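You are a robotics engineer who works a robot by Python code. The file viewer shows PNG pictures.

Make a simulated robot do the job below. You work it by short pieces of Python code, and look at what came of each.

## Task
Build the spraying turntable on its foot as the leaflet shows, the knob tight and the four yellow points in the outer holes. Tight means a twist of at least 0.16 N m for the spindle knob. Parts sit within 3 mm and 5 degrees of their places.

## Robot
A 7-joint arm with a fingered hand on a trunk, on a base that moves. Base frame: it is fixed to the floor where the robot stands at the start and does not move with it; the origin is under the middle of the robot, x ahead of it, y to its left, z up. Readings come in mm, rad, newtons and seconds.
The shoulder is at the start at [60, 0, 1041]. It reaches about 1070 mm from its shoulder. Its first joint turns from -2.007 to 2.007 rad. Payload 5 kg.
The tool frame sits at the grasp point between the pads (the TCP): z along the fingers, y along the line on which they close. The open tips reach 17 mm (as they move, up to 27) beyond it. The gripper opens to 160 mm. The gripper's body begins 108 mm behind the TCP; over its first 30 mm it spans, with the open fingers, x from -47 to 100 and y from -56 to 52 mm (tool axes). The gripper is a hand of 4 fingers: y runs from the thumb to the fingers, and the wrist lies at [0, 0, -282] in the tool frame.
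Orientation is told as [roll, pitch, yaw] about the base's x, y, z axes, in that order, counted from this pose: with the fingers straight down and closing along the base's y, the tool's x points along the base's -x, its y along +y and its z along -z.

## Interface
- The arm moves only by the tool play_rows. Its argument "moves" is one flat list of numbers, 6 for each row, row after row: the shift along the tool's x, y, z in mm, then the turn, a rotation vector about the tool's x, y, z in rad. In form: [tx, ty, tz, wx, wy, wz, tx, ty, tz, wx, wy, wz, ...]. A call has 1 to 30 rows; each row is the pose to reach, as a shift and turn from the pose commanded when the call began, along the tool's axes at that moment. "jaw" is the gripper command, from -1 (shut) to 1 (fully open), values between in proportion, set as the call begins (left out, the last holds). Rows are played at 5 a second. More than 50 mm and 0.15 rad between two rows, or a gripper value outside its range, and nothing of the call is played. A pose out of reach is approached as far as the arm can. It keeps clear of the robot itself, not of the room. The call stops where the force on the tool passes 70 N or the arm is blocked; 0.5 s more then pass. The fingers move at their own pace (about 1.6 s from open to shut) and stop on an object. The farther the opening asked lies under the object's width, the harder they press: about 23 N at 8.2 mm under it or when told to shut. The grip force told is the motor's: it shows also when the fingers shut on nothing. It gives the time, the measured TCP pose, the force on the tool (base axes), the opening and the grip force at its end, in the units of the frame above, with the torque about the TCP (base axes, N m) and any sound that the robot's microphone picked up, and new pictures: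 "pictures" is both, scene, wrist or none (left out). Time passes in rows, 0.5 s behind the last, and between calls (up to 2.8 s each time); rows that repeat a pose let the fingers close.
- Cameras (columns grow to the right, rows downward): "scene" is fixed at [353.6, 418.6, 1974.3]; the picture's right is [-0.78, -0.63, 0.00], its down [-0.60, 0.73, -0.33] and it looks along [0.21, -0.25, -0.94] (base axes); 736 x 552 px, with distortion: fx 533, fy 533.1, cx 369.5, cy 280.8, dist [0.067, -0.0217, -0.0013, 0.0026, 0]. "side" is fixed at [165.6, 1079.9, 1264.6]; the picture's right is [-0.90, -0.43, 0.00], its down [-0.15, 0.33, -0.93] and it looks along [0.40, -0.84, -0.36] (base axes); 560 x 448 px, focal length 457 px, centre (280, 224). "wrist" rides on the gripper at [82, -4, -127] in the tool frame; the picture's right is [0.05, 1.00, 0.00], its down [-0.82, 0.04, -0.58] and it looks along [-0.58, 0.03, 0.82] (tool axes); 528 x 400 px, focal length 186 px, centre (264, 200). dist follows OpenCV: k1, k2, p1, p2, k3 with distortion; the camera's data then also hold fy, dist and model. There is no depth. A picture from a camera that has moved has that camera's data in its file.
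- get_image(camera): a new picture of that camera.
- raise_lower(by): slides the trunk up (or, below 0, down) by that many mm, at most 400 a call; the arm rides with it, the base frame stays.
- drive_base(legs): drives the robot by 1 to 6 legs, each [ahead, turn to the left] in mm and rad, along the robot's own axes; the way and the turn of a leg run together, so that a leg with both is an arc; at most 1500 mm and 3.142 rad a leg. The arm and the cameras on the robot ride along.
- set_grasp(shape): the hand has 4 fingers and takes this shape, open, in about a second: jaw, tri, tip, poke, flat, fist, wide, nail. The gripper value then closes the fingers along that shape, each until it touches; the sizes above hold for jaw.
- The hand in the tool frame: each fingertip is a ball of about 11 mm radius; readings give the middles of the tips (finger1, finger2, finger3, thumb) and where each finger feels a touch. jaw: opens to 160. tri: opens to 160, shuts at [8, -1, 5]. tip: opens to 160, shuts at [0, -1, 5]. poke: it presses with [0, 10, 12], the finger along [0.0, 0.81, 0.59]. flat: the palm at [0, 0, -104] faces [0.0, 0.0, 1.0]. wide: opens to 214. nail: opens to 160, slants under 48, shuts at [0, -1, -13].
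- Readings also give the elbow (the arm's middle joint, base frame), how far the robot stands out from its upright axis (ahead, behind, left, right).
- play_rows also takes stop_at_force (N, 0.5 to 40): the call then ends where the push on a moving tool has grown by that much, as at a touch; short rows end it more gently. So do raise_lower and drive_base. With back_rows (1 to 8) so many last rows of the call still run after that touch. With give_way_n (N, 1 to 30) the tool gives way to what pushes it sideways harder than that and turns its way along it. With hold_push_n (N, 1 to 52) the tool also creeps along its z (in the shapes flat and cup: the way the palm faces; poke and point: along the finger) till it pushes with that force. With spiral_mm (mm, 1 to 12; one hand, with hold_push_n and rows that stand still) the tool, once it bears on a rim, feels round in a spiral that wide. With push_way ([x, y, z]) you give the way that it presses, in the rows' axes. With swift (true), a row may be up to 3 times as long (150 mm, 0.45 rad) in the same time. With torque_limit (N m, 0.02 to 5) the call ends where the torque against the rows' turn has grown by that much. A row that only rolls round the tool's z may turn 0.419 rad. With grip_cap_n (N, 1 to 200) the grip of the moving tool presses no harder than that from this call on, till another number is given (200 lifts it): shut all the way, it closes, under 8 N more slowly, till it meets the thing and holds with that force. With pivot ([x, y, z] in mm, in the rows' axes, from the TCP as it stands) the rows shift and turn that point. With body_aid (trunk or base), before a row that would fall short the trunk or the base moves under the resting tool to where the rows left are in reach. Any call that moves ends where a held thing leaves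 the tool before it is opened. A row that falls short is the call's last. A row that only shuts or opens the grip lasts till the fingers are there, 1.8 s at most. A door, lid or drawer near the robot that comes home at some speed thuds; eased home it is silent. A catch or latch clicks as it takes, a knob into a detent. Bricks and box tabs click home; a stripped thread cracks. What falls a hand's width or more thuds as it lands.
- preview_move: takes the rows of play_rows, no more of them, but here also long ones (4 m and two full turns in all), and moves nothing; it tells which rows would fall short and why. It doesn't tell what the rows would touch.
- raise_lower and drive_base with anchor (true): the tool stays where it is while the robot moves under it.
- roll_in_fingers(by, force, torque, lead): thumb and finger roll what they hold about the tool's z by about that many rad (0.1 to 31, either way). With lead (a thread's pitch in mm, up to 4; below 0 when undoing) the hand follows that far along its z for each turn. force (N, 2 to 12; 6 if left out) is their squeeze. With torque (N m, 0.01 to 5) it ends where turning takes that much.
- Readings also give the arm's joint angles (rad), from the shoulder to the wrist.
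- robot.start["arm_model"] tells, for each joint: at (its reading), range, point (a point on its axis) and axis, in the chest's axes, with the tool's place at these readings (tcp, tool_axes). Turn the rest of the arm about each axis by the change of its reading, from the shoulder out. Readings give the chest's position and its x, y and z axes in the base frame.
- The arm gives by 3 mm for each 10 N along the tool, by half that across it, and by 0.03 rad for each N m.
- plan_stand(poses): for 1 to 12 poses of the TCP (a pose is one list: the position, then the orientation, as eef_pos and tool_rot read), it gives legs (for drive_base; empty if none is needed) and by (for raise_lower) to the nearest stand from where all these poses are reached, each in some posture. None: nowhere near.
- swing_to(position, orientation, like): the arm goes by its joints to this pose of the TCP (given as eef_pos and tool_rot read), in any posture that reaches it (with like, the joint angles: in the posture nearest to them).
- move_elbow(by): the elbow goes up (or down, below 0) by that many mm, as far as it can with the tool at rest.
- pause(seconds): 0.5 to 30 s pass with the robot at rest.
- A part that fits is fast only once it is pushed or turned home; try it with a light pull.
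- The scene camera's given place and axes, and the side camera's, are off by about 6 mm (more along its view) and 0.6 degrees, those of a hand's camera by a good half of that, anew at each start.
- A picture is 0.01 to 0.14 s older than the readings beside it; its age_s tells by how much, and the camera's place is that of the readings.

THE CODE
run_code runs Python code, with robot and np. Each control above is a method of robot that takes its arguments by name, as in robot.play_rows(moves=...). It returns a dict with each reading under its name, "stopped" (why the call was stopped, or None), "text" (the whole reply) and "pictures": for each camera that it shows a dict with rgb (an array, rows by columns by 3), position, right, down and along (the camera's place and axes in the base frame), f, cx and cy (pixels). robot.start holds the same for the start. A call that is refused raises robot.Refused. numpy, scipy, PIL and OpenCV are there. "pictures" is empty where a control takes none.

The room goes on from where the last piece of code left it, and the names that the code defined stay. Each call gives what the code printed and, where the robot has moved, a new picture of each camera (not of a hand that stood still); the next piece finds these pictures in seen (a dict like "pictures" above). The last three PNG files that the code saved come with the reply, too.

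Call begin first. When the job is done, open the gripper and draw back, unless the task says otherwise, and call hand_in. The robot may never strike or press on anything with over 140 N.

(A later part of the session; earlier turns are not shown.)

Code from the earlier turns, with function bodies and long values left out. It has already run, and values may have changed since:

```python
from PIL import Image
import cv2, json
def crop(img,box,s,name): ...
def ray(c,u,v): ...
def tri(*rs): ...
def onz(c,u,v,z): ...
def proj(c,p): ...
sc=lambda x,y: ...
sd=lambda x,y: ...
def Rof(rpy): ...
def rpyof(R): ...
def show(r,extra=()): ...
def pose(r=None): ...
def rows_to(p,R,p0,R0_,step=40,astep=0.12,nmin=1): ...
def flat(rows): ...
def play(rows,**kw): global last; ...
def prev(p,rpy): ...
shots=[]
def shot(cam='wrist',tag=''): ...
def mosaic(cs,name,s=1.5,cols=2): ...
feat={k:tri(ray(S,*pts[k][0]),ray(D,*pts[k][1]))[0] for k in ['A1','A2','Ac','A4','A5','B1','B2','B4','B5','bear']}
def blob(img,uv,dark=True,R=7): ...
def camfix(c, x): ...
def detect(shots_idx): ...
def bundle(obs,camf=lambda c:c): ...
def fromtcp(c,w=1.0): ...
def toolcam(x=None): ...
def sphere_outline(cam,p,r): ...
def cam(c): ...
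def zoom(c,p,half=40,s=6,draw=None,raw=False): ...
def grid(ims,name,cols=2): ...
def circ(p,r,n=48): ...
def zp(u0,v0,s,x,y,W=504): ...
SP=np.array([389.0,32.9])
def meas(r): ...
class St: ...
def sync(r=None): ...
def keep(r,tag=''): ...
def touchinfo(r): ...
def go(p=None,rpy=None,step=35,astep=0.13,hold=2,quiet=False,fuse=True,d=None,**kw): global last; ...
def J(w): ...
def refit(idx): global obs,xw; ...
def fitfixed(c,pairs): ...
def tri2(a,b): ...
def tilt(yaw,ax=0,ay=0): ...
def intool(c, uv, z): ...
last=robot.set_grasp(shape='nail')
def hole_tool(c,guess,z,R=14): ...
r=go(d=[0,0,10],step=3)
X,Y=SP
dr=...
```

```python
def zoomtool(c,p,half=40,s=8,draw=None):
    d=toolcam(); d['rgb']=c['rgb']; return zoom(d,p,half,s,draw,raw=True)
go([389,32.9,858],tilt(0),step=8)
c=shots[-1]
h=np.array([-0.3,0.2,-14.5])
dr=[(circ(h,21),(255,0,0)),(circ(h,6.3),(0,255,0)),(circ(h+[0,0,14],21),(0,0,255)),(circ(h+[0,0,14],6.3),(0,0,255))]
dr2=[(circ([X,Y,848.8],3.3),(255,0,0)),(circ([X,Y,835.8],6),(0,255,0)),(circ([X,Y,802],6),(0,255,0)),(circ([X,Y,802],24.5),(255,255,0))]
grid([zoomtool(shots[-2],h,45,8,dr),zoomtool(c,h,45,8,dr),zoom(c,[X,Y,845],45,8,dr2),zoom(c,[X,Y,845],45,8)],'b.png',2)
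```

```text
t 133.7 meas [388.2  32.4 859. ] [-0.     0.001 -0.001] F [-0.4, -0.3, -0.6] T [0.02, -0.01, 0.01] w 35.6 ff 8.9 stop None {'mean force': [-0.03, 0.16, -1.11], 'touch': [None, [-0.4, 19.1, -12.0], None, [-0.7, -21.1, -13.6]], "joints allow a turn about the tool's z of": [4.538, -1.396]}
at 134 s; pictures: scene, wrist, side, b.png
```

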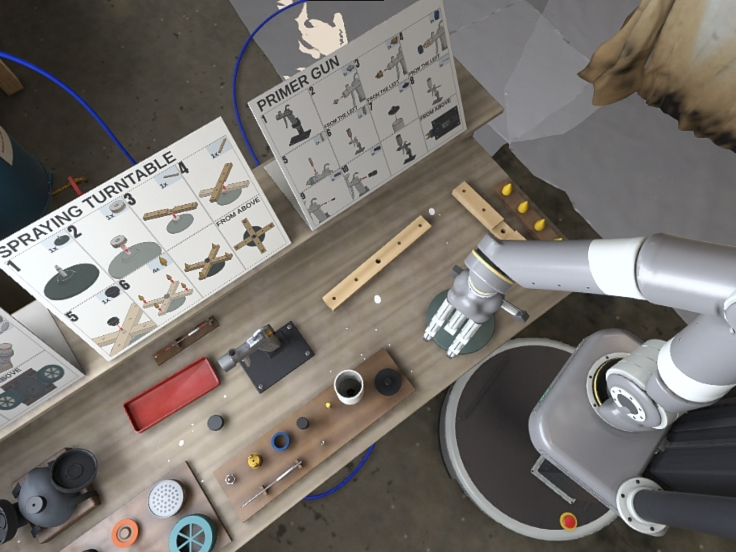

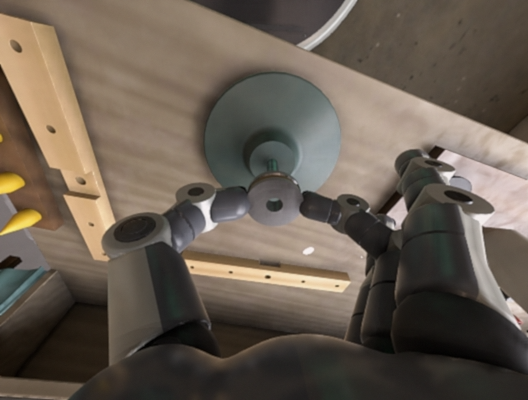

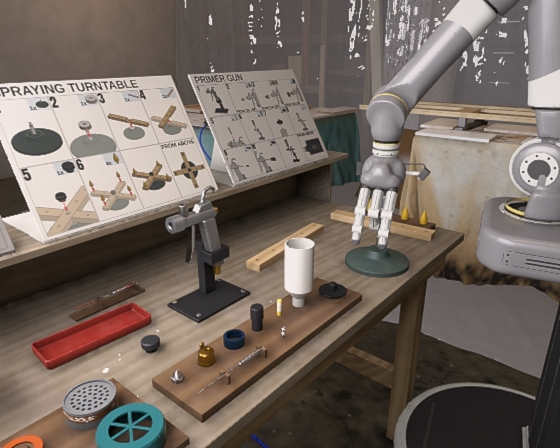

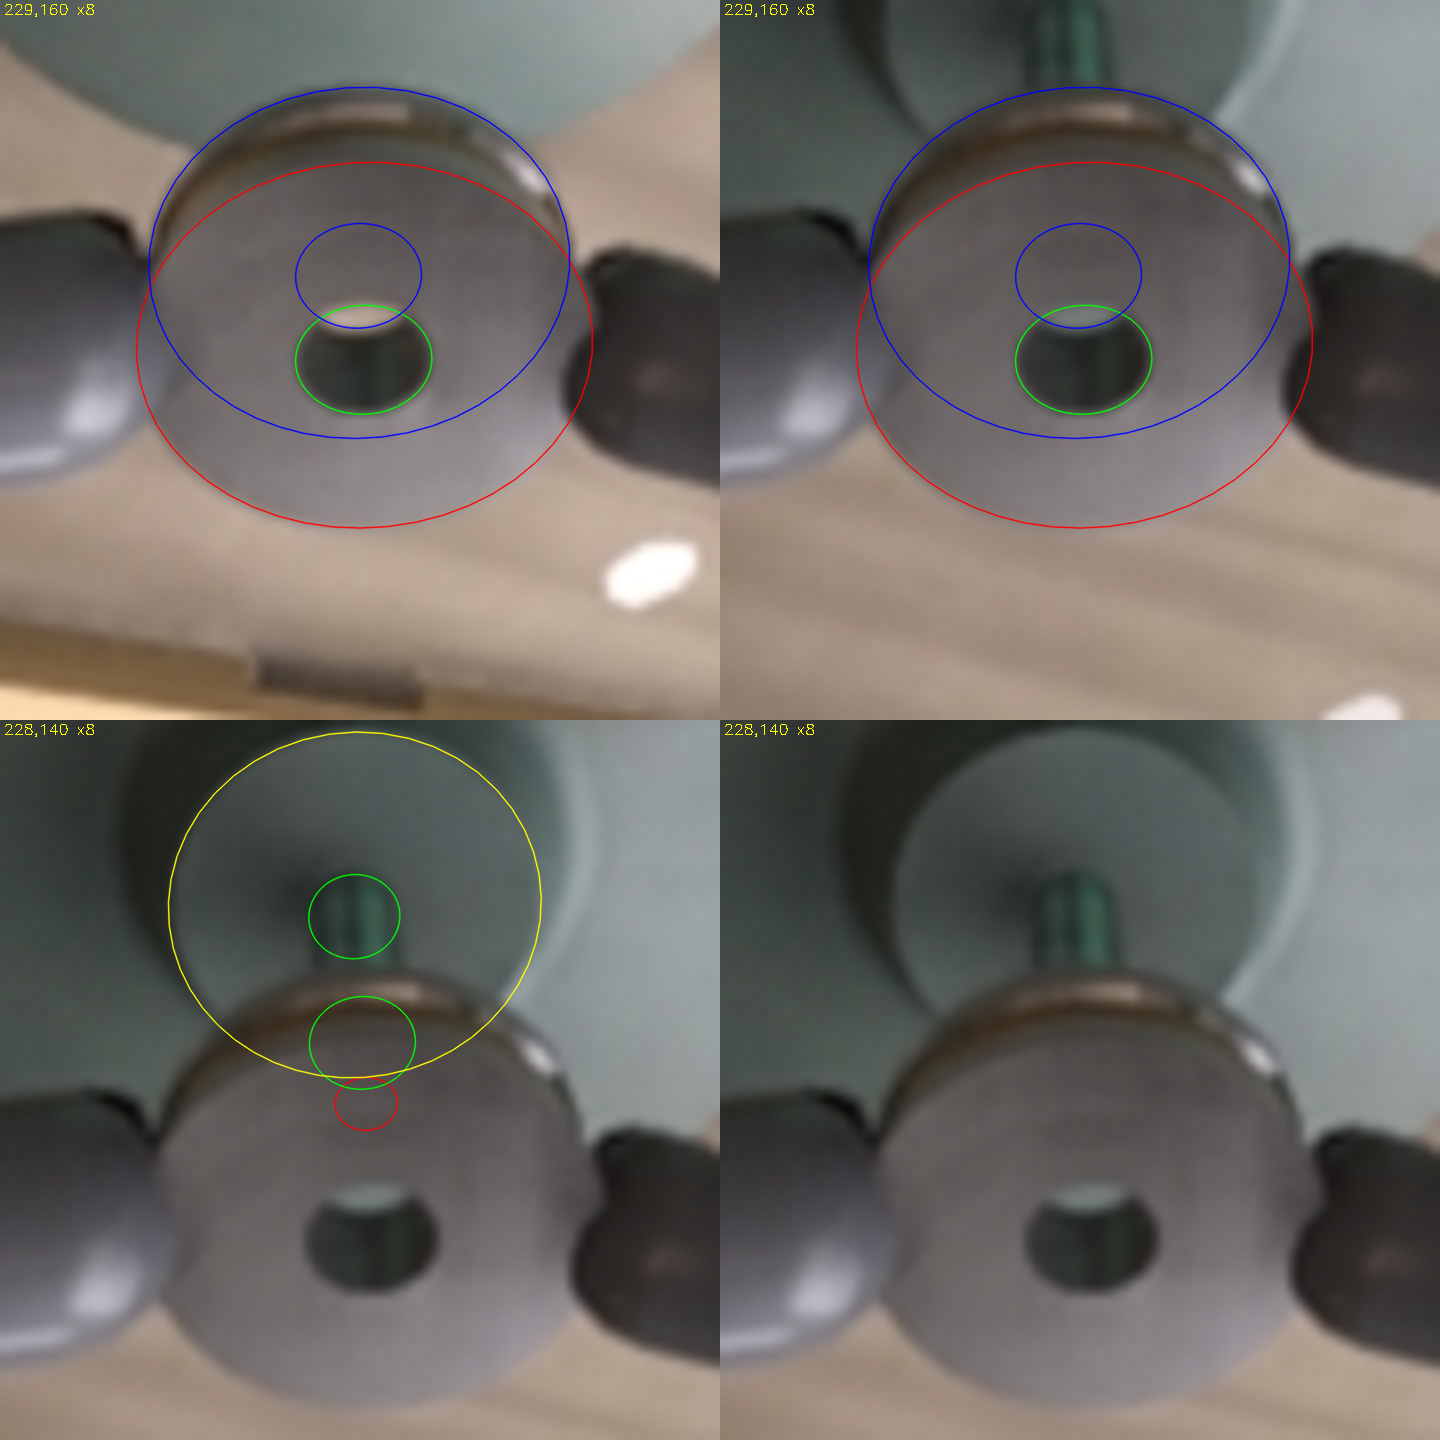

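```python
r=go([388.7,32.7,836],step=2,hold=1,stop_at_force=3)
c=shots[-1]
grid([zoomtool(c,h,45,8,dr),zoom(c,[X,Y,845],45,8,dr2)],'b.png',2)
```

```text
t 136.5 meas [389.1  33.2 835.9] [-0.001  0.001  0.001] F [-0.7, -0.3, -1.4] T [0.01, -0.03, 0.04] w 35.6 ff 8.6 stop None {'touch': [None, [0.0, 18.5, -11.7], None, [-1.1, -20.9, -13.9]], "joints allow a turn about the tool's z of": [4.712, -1.396]}
at 137 s; pictures: scene, wrist, side, b.png
```

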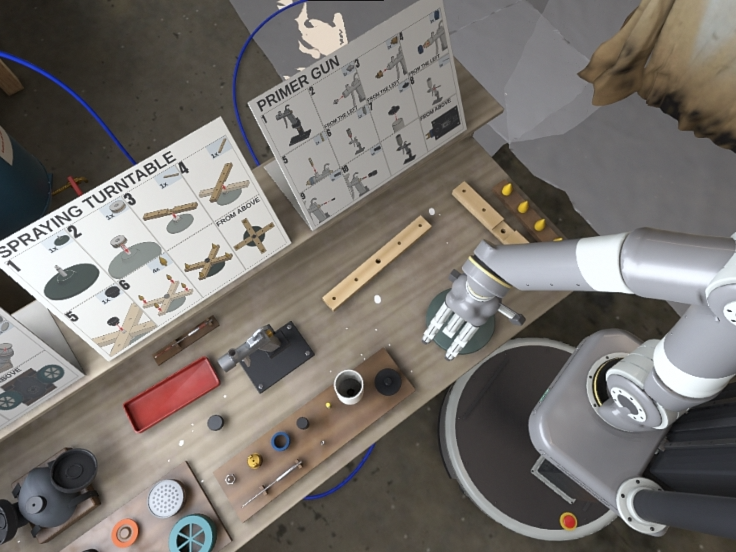

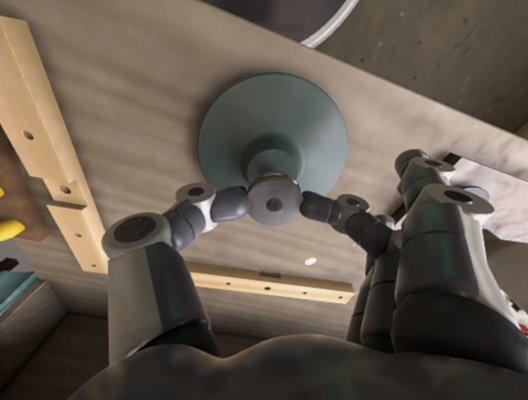

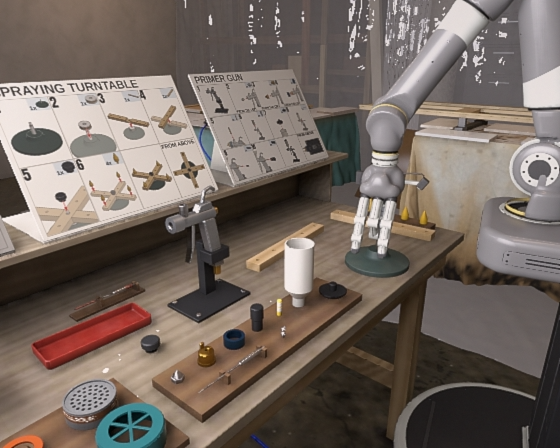

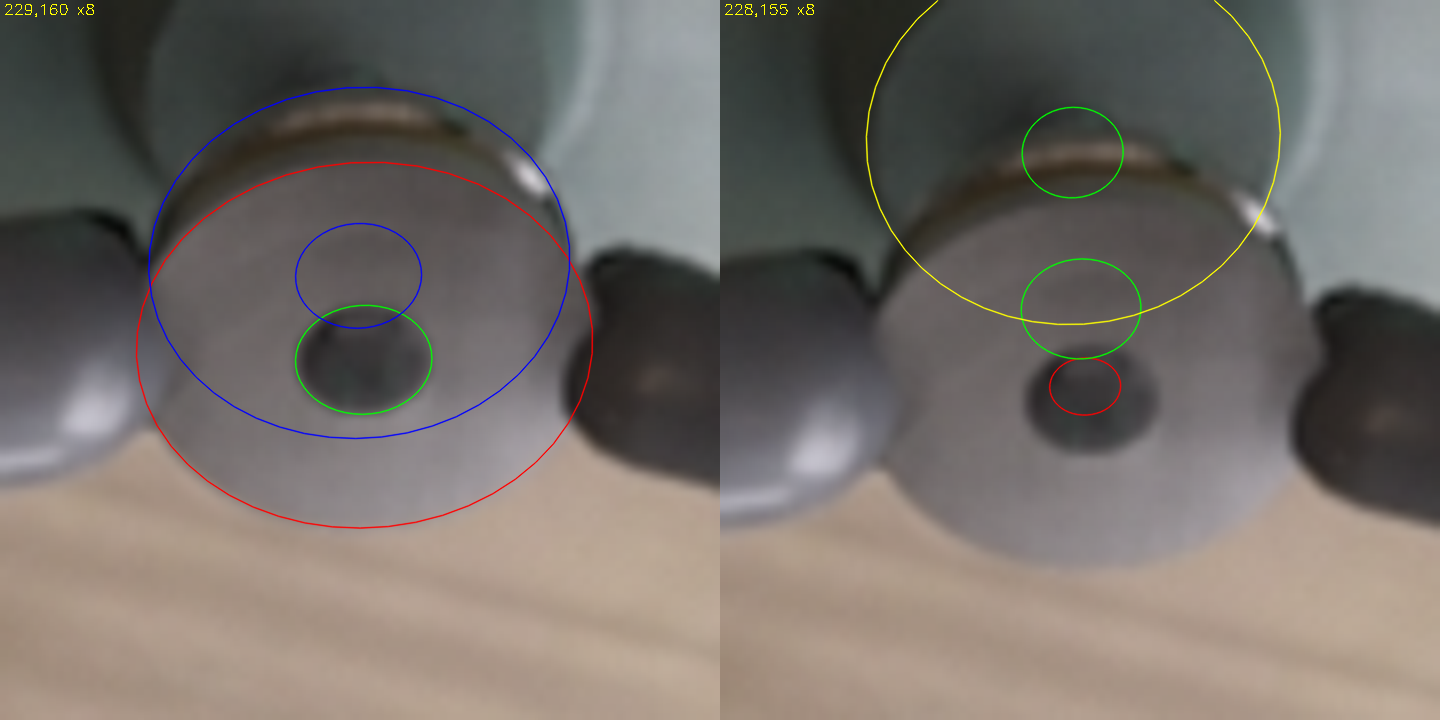

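```python
r=go([388.7,32.7,822],step=1.2,hold=1,stop_at_force=3)
if not r['stopped']:
    r=go([388.7,32.7,796],step=1.5,hold=0,stop_at_force=3)
c=shots[-1]
grid([zoomtool(c,h,45,8,dr),zoom(c,[X,Y,825],45,8,dr2)],'b.png',2)
```

```text
t 139.3 meas [389.7  33.  821.6] [-0.001  0.003 -0.001] F [2.5, 2.1, -0.5] T [-0.03, -0.01, 0.01] w 35.6 ff 8.7 stop None {'touch': [None, [-0.5, 20.5, -11.6], None, [-1.0, -20.3, -14.2]], "joints allow a turn about the tool's z of": [4.712, -2.094]}
t 143.4 meas [389.4  32.9 797.4] [ 0.     0.002 -0.   ] F [0.0, 0.7, -0.7] T [0.01, -0.01, 0.0] w 35.6 ff 9.0 stop stopped in row 18: the force on the tool changed by as much as was asked; the commanded pose now lies on the row's line, as far along as the tool got {'touch': [None, [-0.4, 20.2, -11.8], None, [-0.6, -20.4, -13.7]], "joints allow a turn about the tool's z of": [6.283, -2.094], 'stopped in row 18': "the force on the tool changed by as much as was asked; the commanded pose now lies on the row's line, as far along as the tool got"}
at 143 s; pictures: scene, wrist, side, b.png
```

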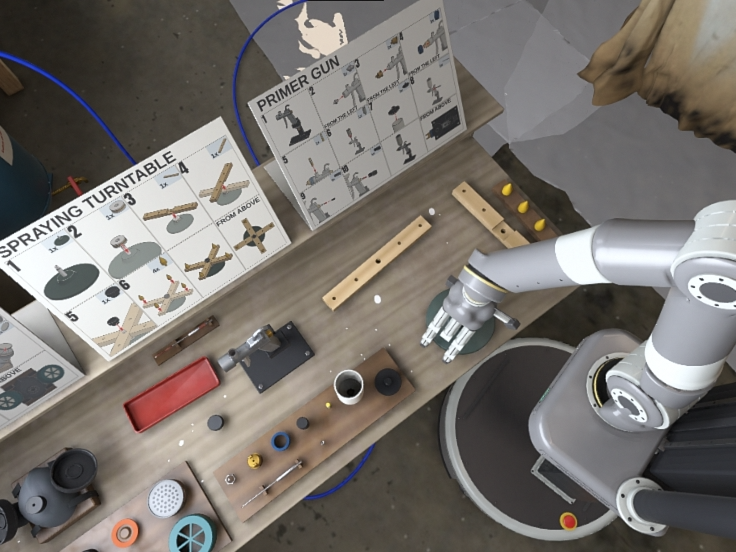

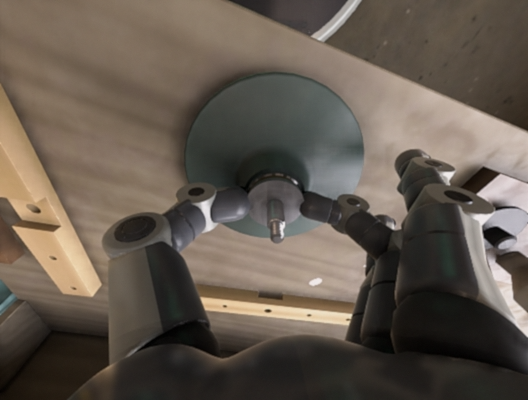

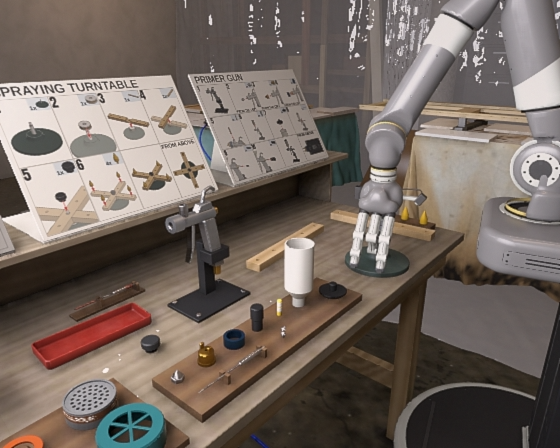

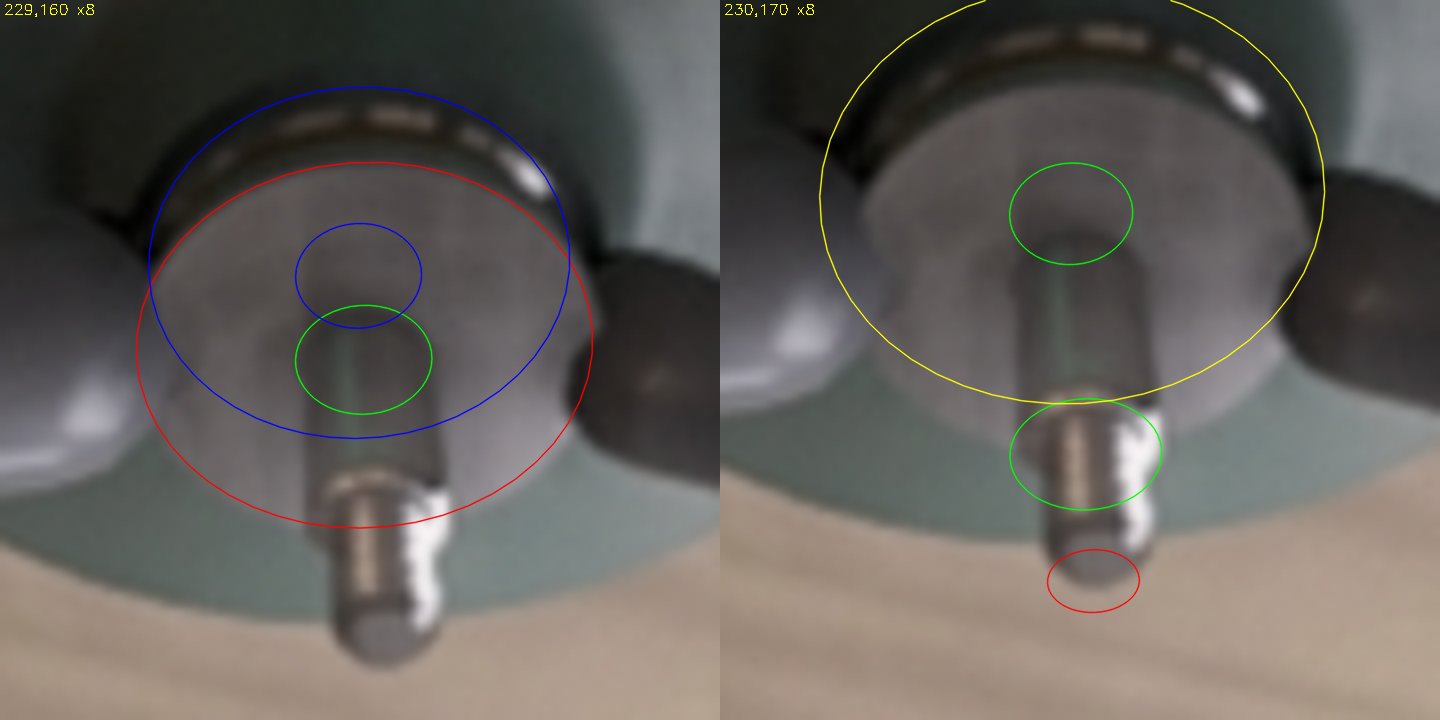

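```python
r=go(d=[0,0,-5],step=0.6,hold=0,stop_at_force=4)
c=shots[-1]
grid([zoomtool(c,h,45,8,dr),zoom(c,[X,Y,825],45,8,dr2)],'b.png',2)
```

```text
t 145.3 meas [389.4  33.  797.1] [ 0.     0.002 -0.001] F [0.6, -0.1, 2.4] T [0.03, 0.03, -0.02] w 35.9 ff 9.2 stop stopped in row 7: the force on the tool changed by as much as was asked; the commanded pose now lies on the row's line, as far along as the tool got {'touch': [None, [0.5, 20.5, -11.8], None, [-1.0, -21.0, -14.9]], "joints allow a turn about the tool's z of": [6.283, -2.094], 'stopped in row 7': "the force on the tool changed by as much as was asked; the commanded pose now lies on the row's line, as far along as the tool got"}
at 145 s; pictures: scene, wrist, side, b.png
```

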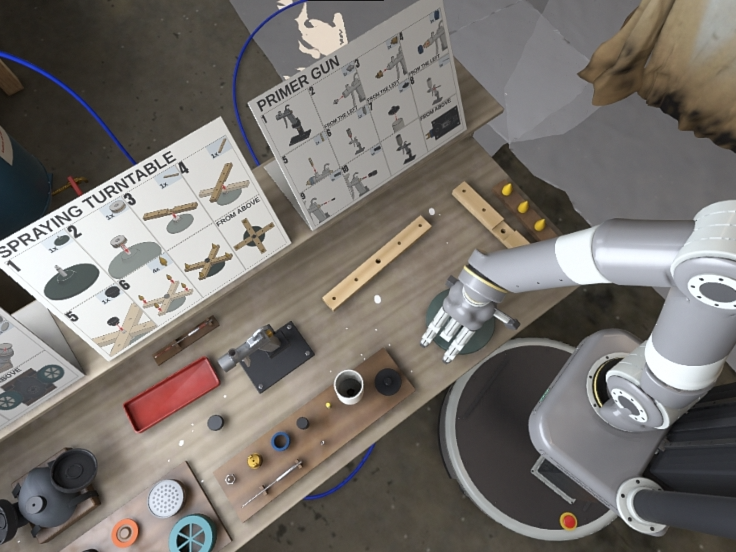

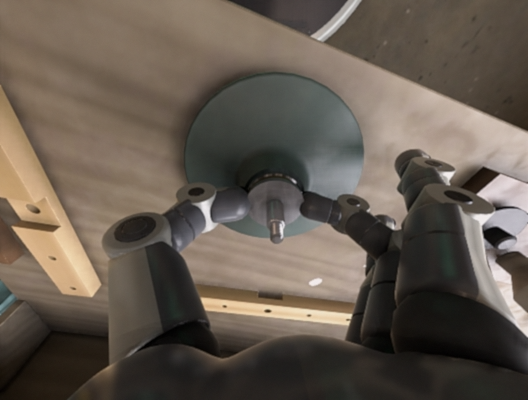

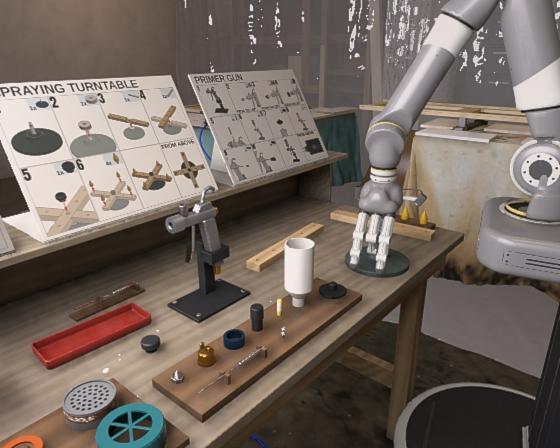

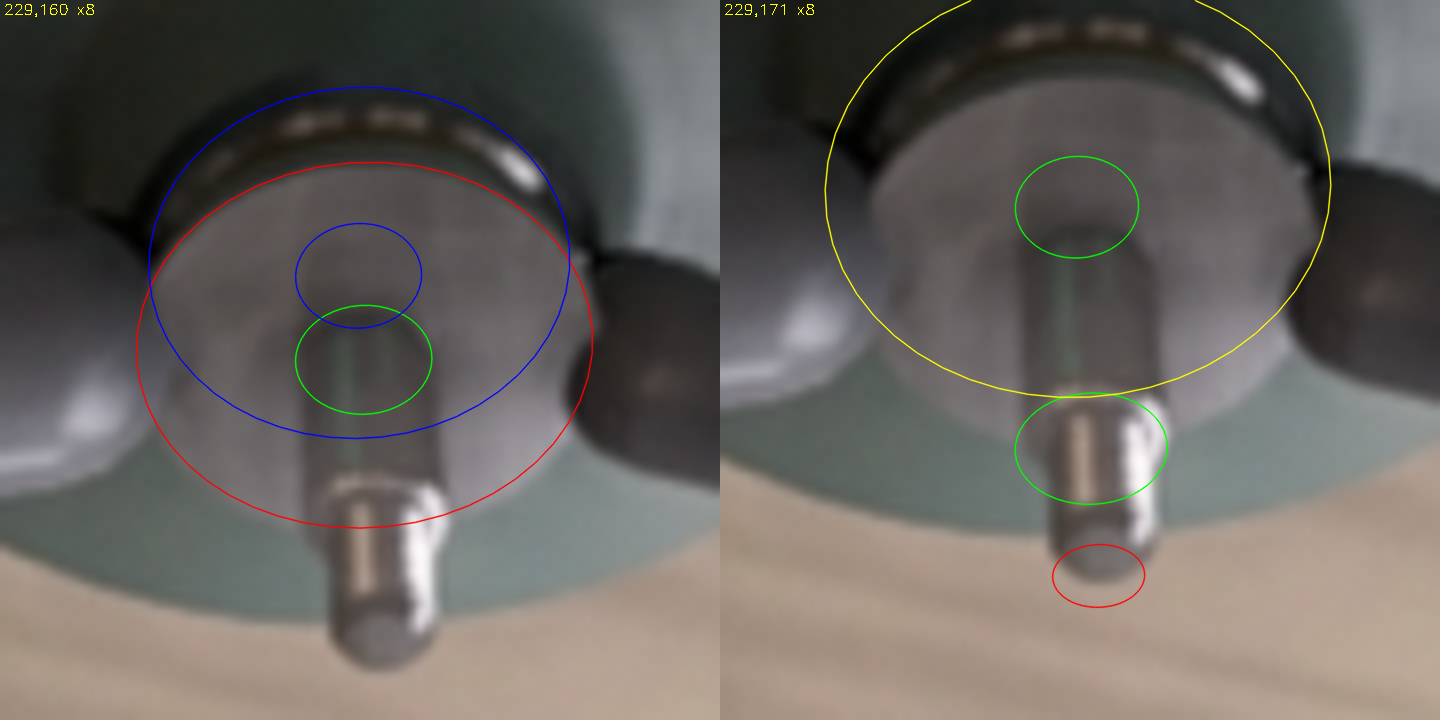

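```python
def safe(f,*a,**k):
    try: return f(*a,**k)
    except RuntimeError as e:
        print('STOP:',last['stopped']); return last
safe(go,d=[0,0,0.5],jaw=J(50),hold=4)
safe(go,d=[0,0,25],step=5,stop_at_force=4)
go([389,33,885],step=15)
last=robot.set_grasp(shape='jaw')
go([440,-120,890],tilt(-0.17),jaw=J(60))
c=shots[-1]
mosaic([shots[-2],shots[-1]],'a.png',1.5)
```

```text
t 147.1 meas [389.2  33.3 797.5] [-0.     0.001  0.   ] F [-0.4, -0.2, 0.2] T [0.01, -0.02, 0.01] w 49.4 ff 0.1 stop None {'mean force': [0.14, 0.19, 0.02], "joints allow a turn about the tool's z of": [6.283, -2.094]}
t 148.9 meas [389.   32.9 822.6] [-0.001  0.001 -0.   ] F [1.1, 0.3, 0.3] T [0.04, -0.02, 0.0] w 49.4 ff 0.1 stop None {'mean force': [-0.26, -0.21, -0.07], "joints allow a turn about the tool's z of": [4.712, -2.094]}
t 150.4 meas [388.2  33.6 885.4] [-0.001  0.002 -0.   ] F [-0.5, 0.2, -0.2] T [0.01, 0.03, -0.01] w 49.4 ff 0.0 stop None {'mean force': [-0.15, -0.02, 0.27], "joints allow a turn about the tool's z of": [4.712, -1.222]}
t 153.2 meas [ 437.8 -121.8  890.5] [ 0.005 -0.003 -0.167] F [-0.4, -0.5, 0.6] T [0.02, 0.02, -0.04] w 65.4 ff 0.2 stop None {'mean force': [0.11, -0.51, 0.11], "joints allow a turn about the tool's z of": [5.061, -1.047]}
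at 153 s; pictures: scene, wrist, side, a.png
```

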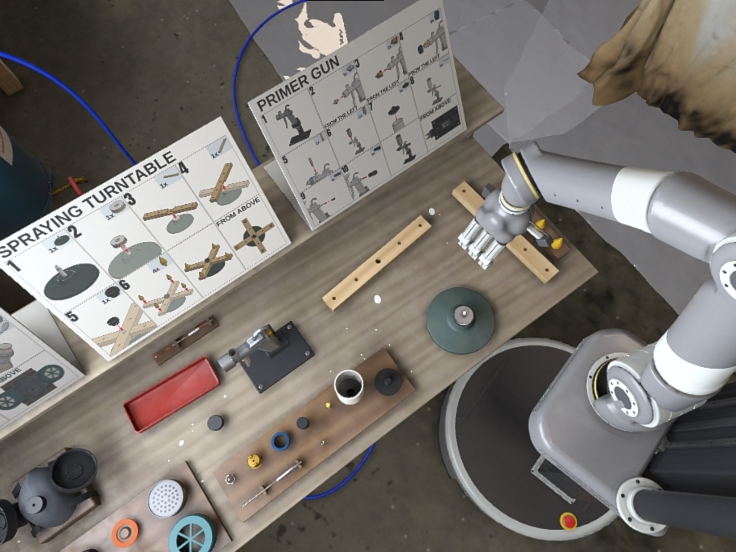

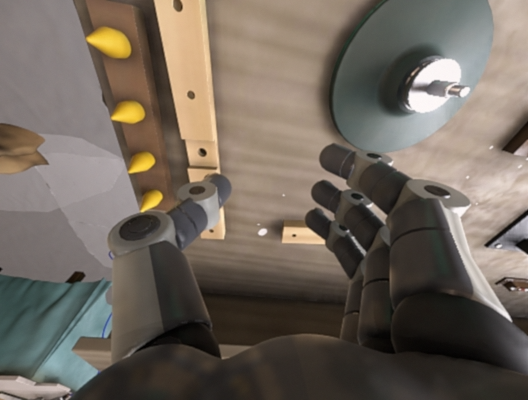

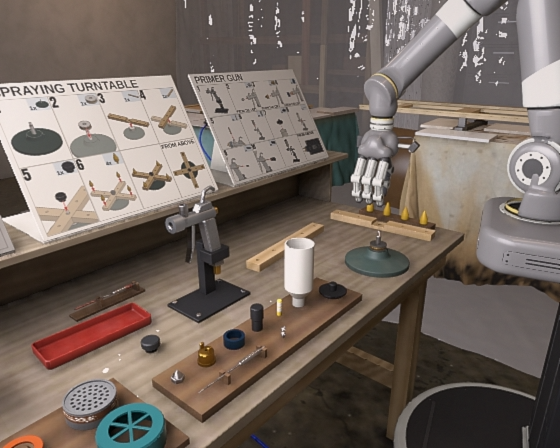

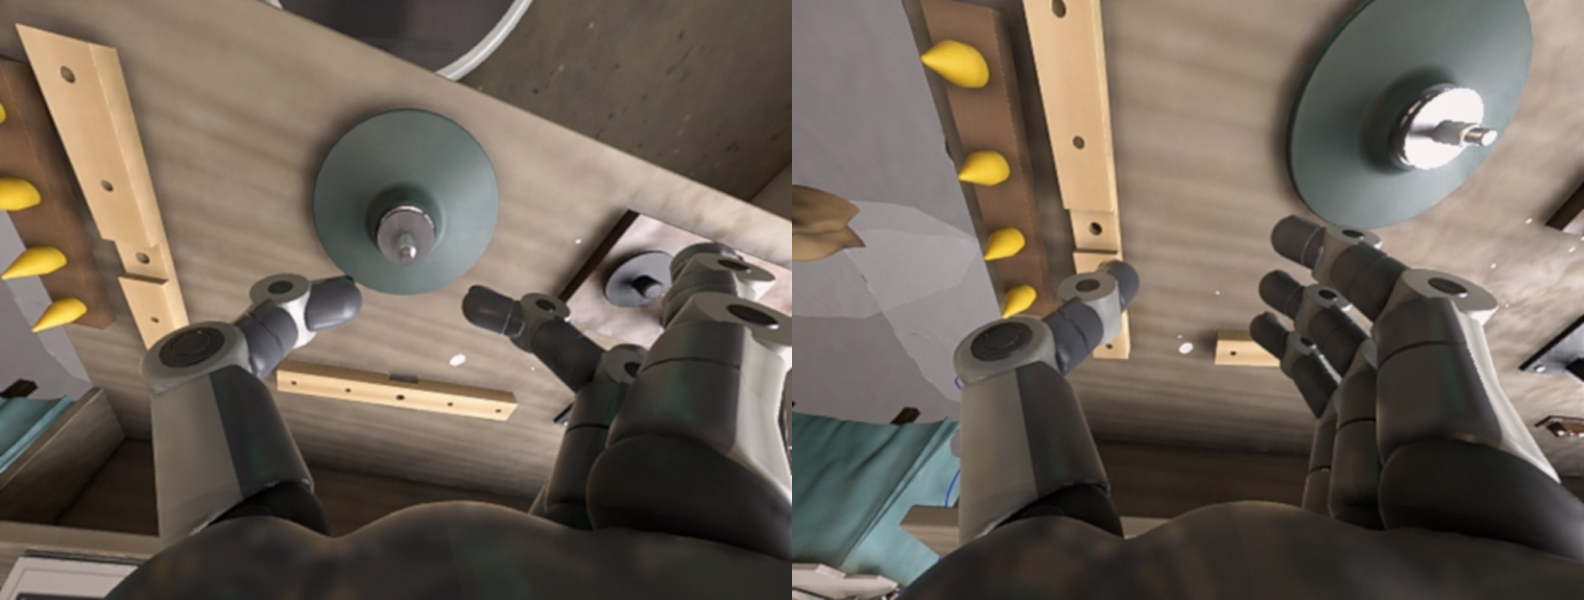

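```python
go([440,-120,890],jaw=J(46),hold=4)
c=shots[-1]; print(last['fingertips'])
im=cv2.resize(c['rgb'],None,fx=4,fy=4,interpolation=cv2.INTER_CUBIC)
tc=toolcam()
for y in range(-110,-10,10):
    pl=np.array([proj(tc,[14,y,z]) for z in (-70,20)])*4; cv2.polylines(im,[pl.astype(np.int32)],False,(0,255,0),1); cv2.putText(im,str(y),tuple(pl[1].astype(int)),0,0.45,(0,255,0),1)
for z in range(-70,21,10):
    pl=np.array([proj(tc,[14,y,z]) for y in (-110,-20)])*4; cv2.polylines(im,[pl.astype(np.int32)],False,(255,255,0),1); cv2.putText(im,str(z),tuple(pl[1].astype(int)),0,0.45,(255,255,0),1)
Image.fromarray(im[560:1300,200:1150]).save('a.png')
def ortho(c,z,x0,x1,y0,y1,s=4,raw=False,gridstep=20):
    cc=c if raw else cam(c)
    xs_=np.arange(x1,x0,-1/s); ys_=np.arange(y1,y0,-1/s)
    Xg,Yg=np.meshgrid(xs_,ys_,indexing='ij'); Q=np.stack([Xg,Yg,np.full_like(Xg,z)],-1)-cc['position']
    zz=Q@cc['along']; x=(Q@cc['right'])/zz; y=(Q@cc['down'])/zz
    if cc.get('dist') is not None:
        k1,k2,p1,p2,k3=cc['dist'];r2=x*x+y*y;f=1+k1*r2+k2*r2*r2
        x,y=x*f+2*p1*x*y+p2*(r2+2*x*x),y*f+p1*(r2+2*y*y)+2*p2*x*y
    u=cc['cx']+cc['f']*x-0.5; v=cc['cy']+cc.get('fy',cc['f'])*y-0.5
    im=cv2.remap(c['rgb'],u.astype(np.float32),v.astype(np.float32),cv2.INTER_CUBIC)
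    if gridstep:
        for X_ in range(int(np.ceil(x0/gridstep))*gridstep,int(x1),gridstep):
            r_=int((x1-X_)*s); cv2.putText(im,str(X_),(2,r_+4),0,0.4,(0,255,255),1)
            for Y_ in range(int(np.ceil(y0/gridstep))*gridstep,int(y1),gridstep): cv2.circle(im,(int((y1-Y_)*s),r_),1,(0,255,255),-1)
        for Y_ in range(int(np.ceil(y0/gridstep))*gridstep,int(y1),gridstep): cv2.putText(im,str(Y_),(int((y1-Y_)*s)-14,12),0,0.4,(0,255,255),1)
    return im
grid([ortho(shots[0],780.5,270,610,-340,-160,4),ortho(shots[3],780.5,270,610,-340,-160,4)],'b.png')
for k in feat: print(k,feat[k])
```

```text
t 155.0 meas [ 440.2 -120.8  890.6] [ 0.005 -0.003 -0.165] F [0.2, 0.1, -0.4] T [0.01, -0.05, -0.01] w 46.1 ff 0.1 stop None {'mean force': [0.08, -0.1, 0.06], "joints allow a turn about the tool's z of": [5.061, -1.047]}
[[30.0, 33.4, 6.5], [0.4, 33.2, 6.3], [-30.2, 32.6, 5.7], [-0.4, -36.6, 3.8]]
A1 [ 578.01  -239.24   780.496]
A2 [ 509.268 -227.388  780.743]
Ac [ 440.504 -214.923  770.227]
A4 [ 371.466 -203.244  781.238]
A5 [ 302.373 -191.39   780.152]
B1 [607.426 -96.287 779.464]
B2 [617.626 -26.189 779.969]
B4 [639.013 111.779 780.244]
B5 [650.506 181.511 779.166]
bear [578.152 217.904 774.833]
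Bc [628.849  42.651 779.474]
w1 [ 611.015 -153.058  760.389]
w2 [572.473 113.679 760.407]
w3 [ 530.054 -108.23   760.587]
w4 [528.364 173.933 760.436]
at 155 s; pictures: scene, wrist, side, a.png, b.png
```

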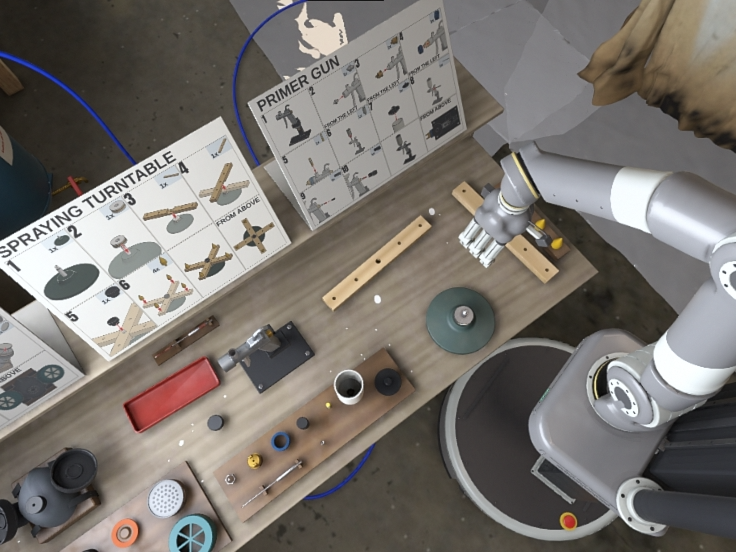

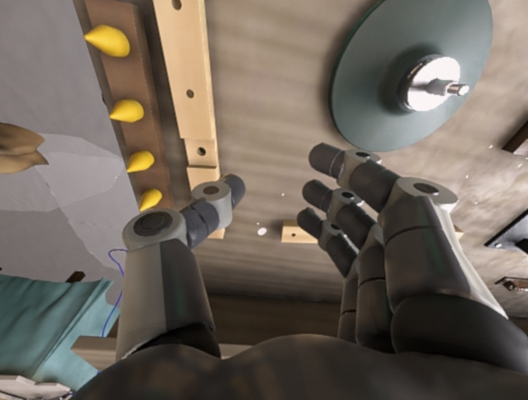

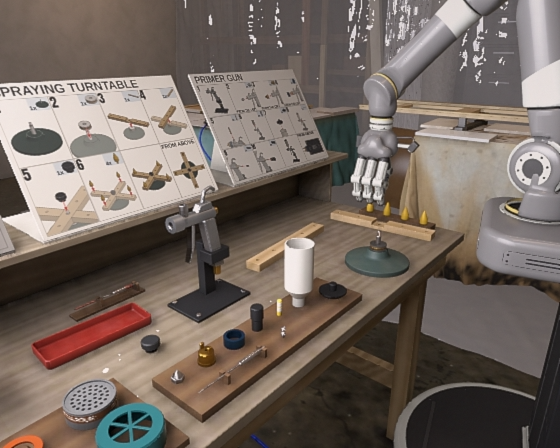

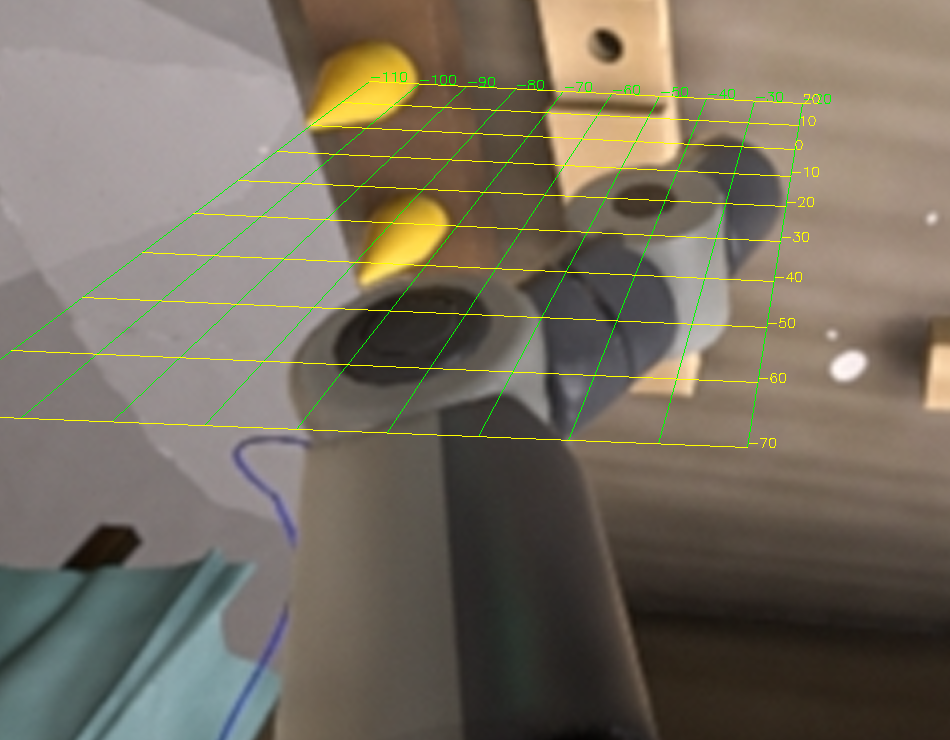

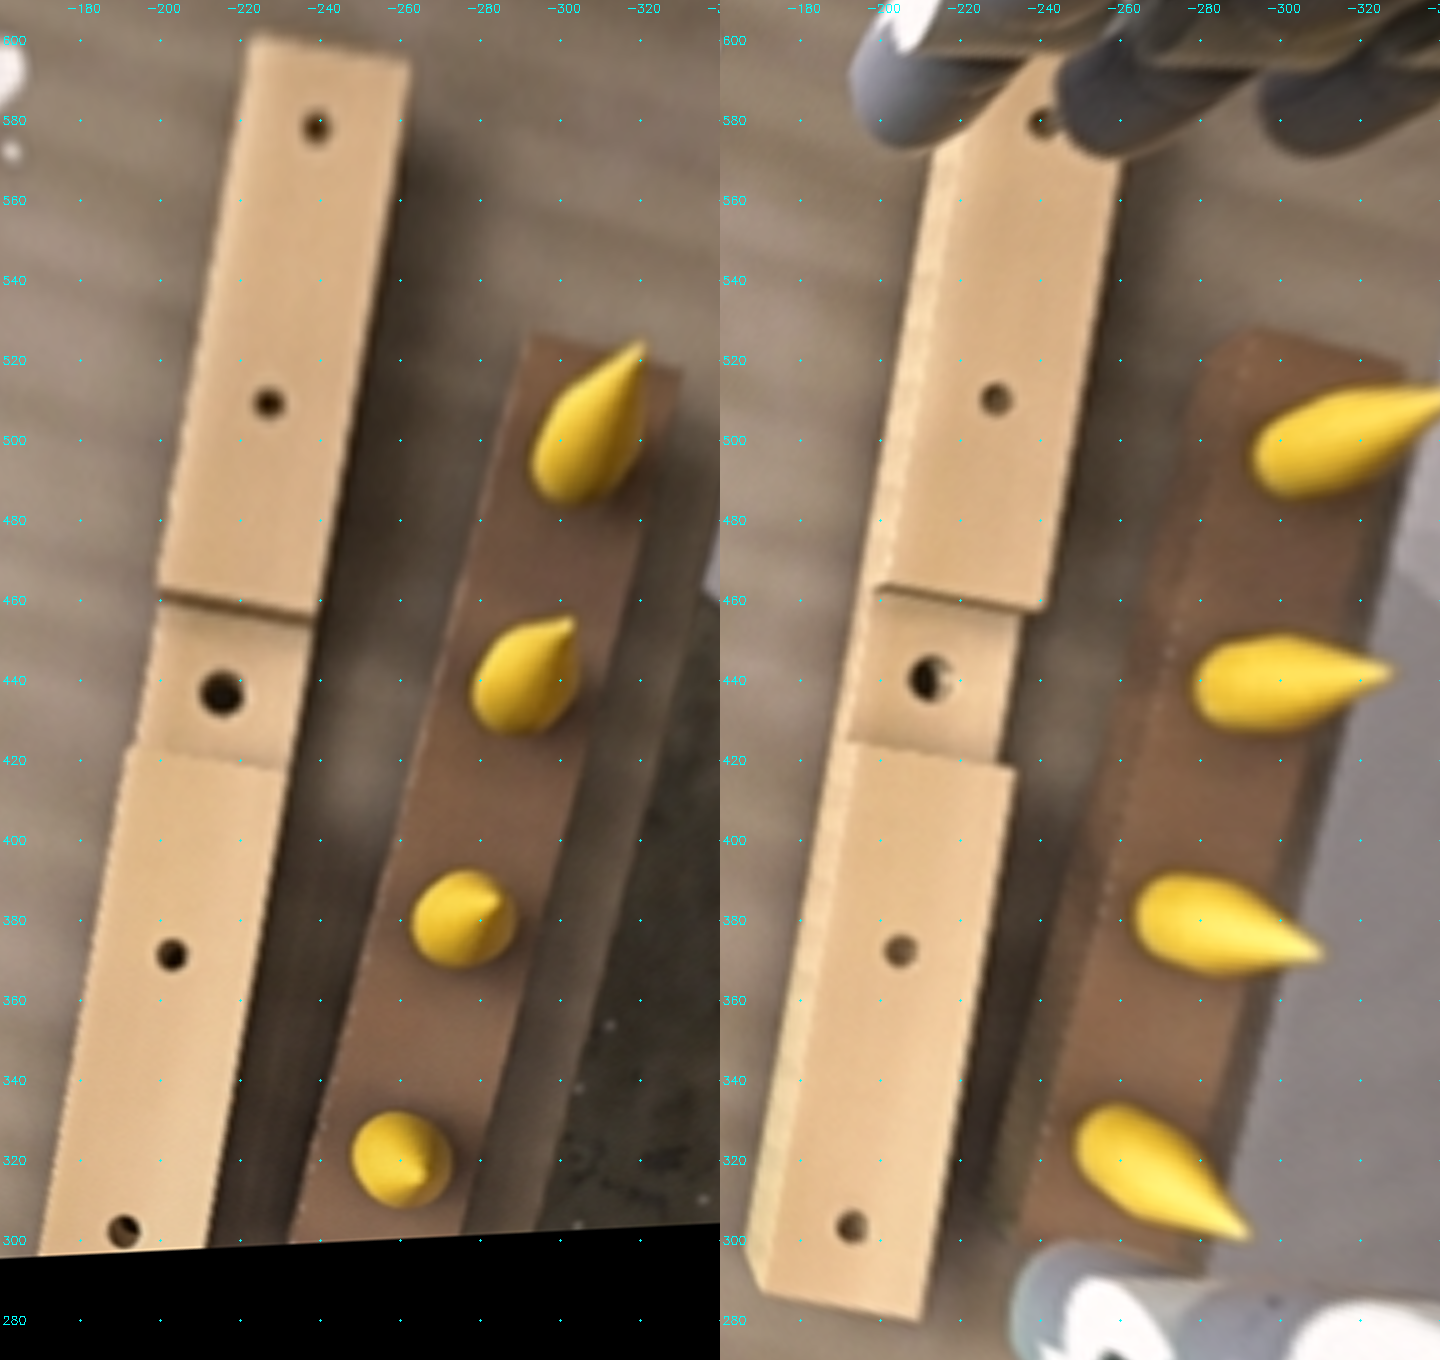

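```python
Aax=(feat['A1']-feat['A5'])[:2]; Aax/=np.linalg.norm(Aax); Ac=np.mean([feat[k][:2] for k in('A1','A2','Ac','A4','A5')],0); yawA=np.arctan2(Aax[1],Aax[0]); An=np.array([-Aax[1],Aax[0]])
print(Ac,yawA)
g=Ac+56*Aax+An*2.5
go([g[0],g[1]+10,880],tilt(yawA),jaw=J(50))
go([g[0],g[1],840],tilt(yawA),step=15)
go([g[0],g[1],808],tilt(yawA),step=8,stop_at_force=3)
c=shots[-1]
for k in('A2','Ac','A4'):
    uv=proj(cam(c),feat[k]); b=blob(c['rgb'],uv-.5,R=16); print(k,uv,b,None if b is None else onz(cam(c),*(b+.5),feat[k][2]))
```

```text
[ 440.324 -215.237] -0.1718846009571148
t 156.4 meas [ 495.7 -211.8  881.2] [-0.003  0.001 -0.174] F [1.0, -0.5, 0.3] T [0.01, 0.0, 0.02] w 49.7 ff 0.1 stop None {'mean force': [0.27, -0.84, -0.58], "joints allow a turn about the tool's z of": [6.283, -1.047]}
t 157.4 meas [ 495.7 -222.1  840.7] [-0.006 -0.    -0.176] F [-0.1, 0.5, 0.5] T [-0.05, 0.01, 0.01] w 49.7 ff 0.1 stop None {'mean force': [0.24, 0.21, -0.62], "joints allow a turn about the tool's z of": [6.283, -1.396]}
t 159.3 meas [ 496.6 -223.9  808. ] [-0.004  0.002 -0.174] F [0.0, 0.2, -0.4] T [-0.01, 0.0, -0.03] w 49.7 ff 0.0 stop None {'mean force': [0.37, -0.26, -0.43], "joints allow a turn about the tool's z of": [6.283, -1.396]}
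A2 [270.326 189.592] [268.878 189.105] [ 509.178 -228.295  780.743]
Ac [276.791 107.727] [274.926 106.879] [ 440.124 -215.972  770.227]
A4 [288.805 -35.133] None None
at 159 s; pictures: scene, wrist, side
```

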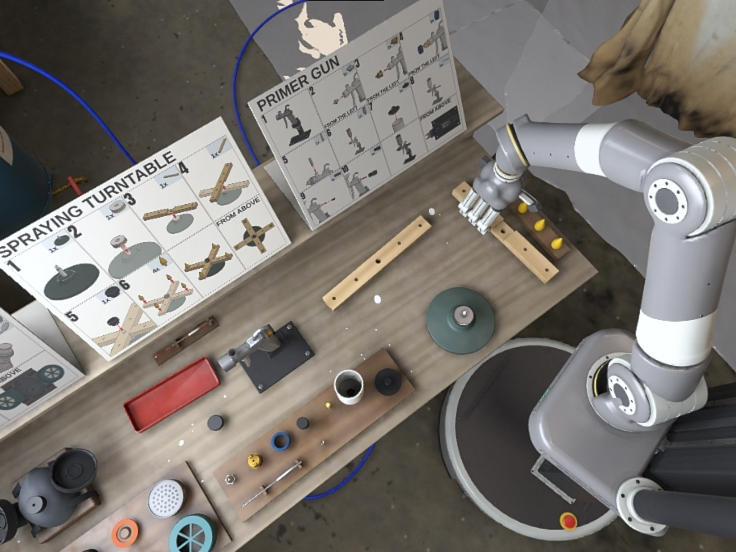

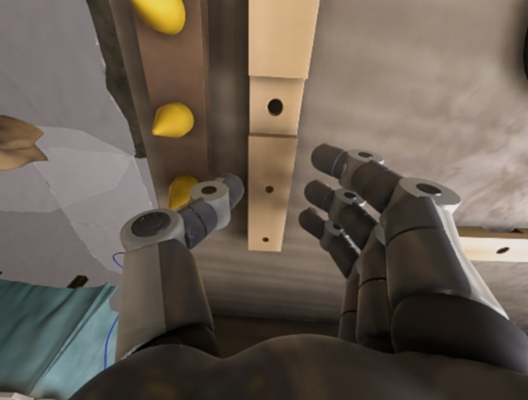

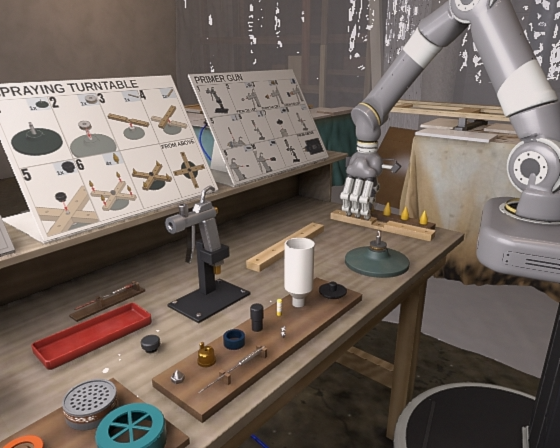

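```python
r=go([g[0],g[1],787],tilt(yawA),step=3,stop_at_force=2.5)
if not r['stopped']:
    r=go([g[0],g[1],775],step=1.2,hold=0,stop_at_force=2.5)
crop(shots[-1]['rgb'],(100,60,400,300),4,'a.png')
```

```text
t 161.3 meas [ 496.5 -222.7  787.1] [ 0.001 -0.006 -0.174] F [0.3, 0.1, 0.6] T [0.0, 0.01, 0.0] w 49.7 ff 0.0 stop None {'mean force': [0.09, 0.25, -0.19], "joints allow a turn about the tool's z of": [6.283, -1.571]}
t 163.7 meas [ 495.5 -222.   779.1] [ 0.002 -0.004 -0.172] F [0.4, -0.2, 0.2] T [0.01, 0.01, 0.01] w 49.7 ff 0.0 stop stopped in row 9: the force on the tool changed by as much as was asked; the commanded pose now lies on the row's line, as far along as the tool got {'touch': [None, None, None, [7.6, -41.9, 19.3]], "joints allow a turn about the tool's z of": [6.283, -1.571], 'stopped in row 9': "the force on the tool changed by as much as was asked; the commanded pose now lies on the row's line, as far along as the tool got"}
at 164 s; pictures: scene, wrist, side, a.png
```

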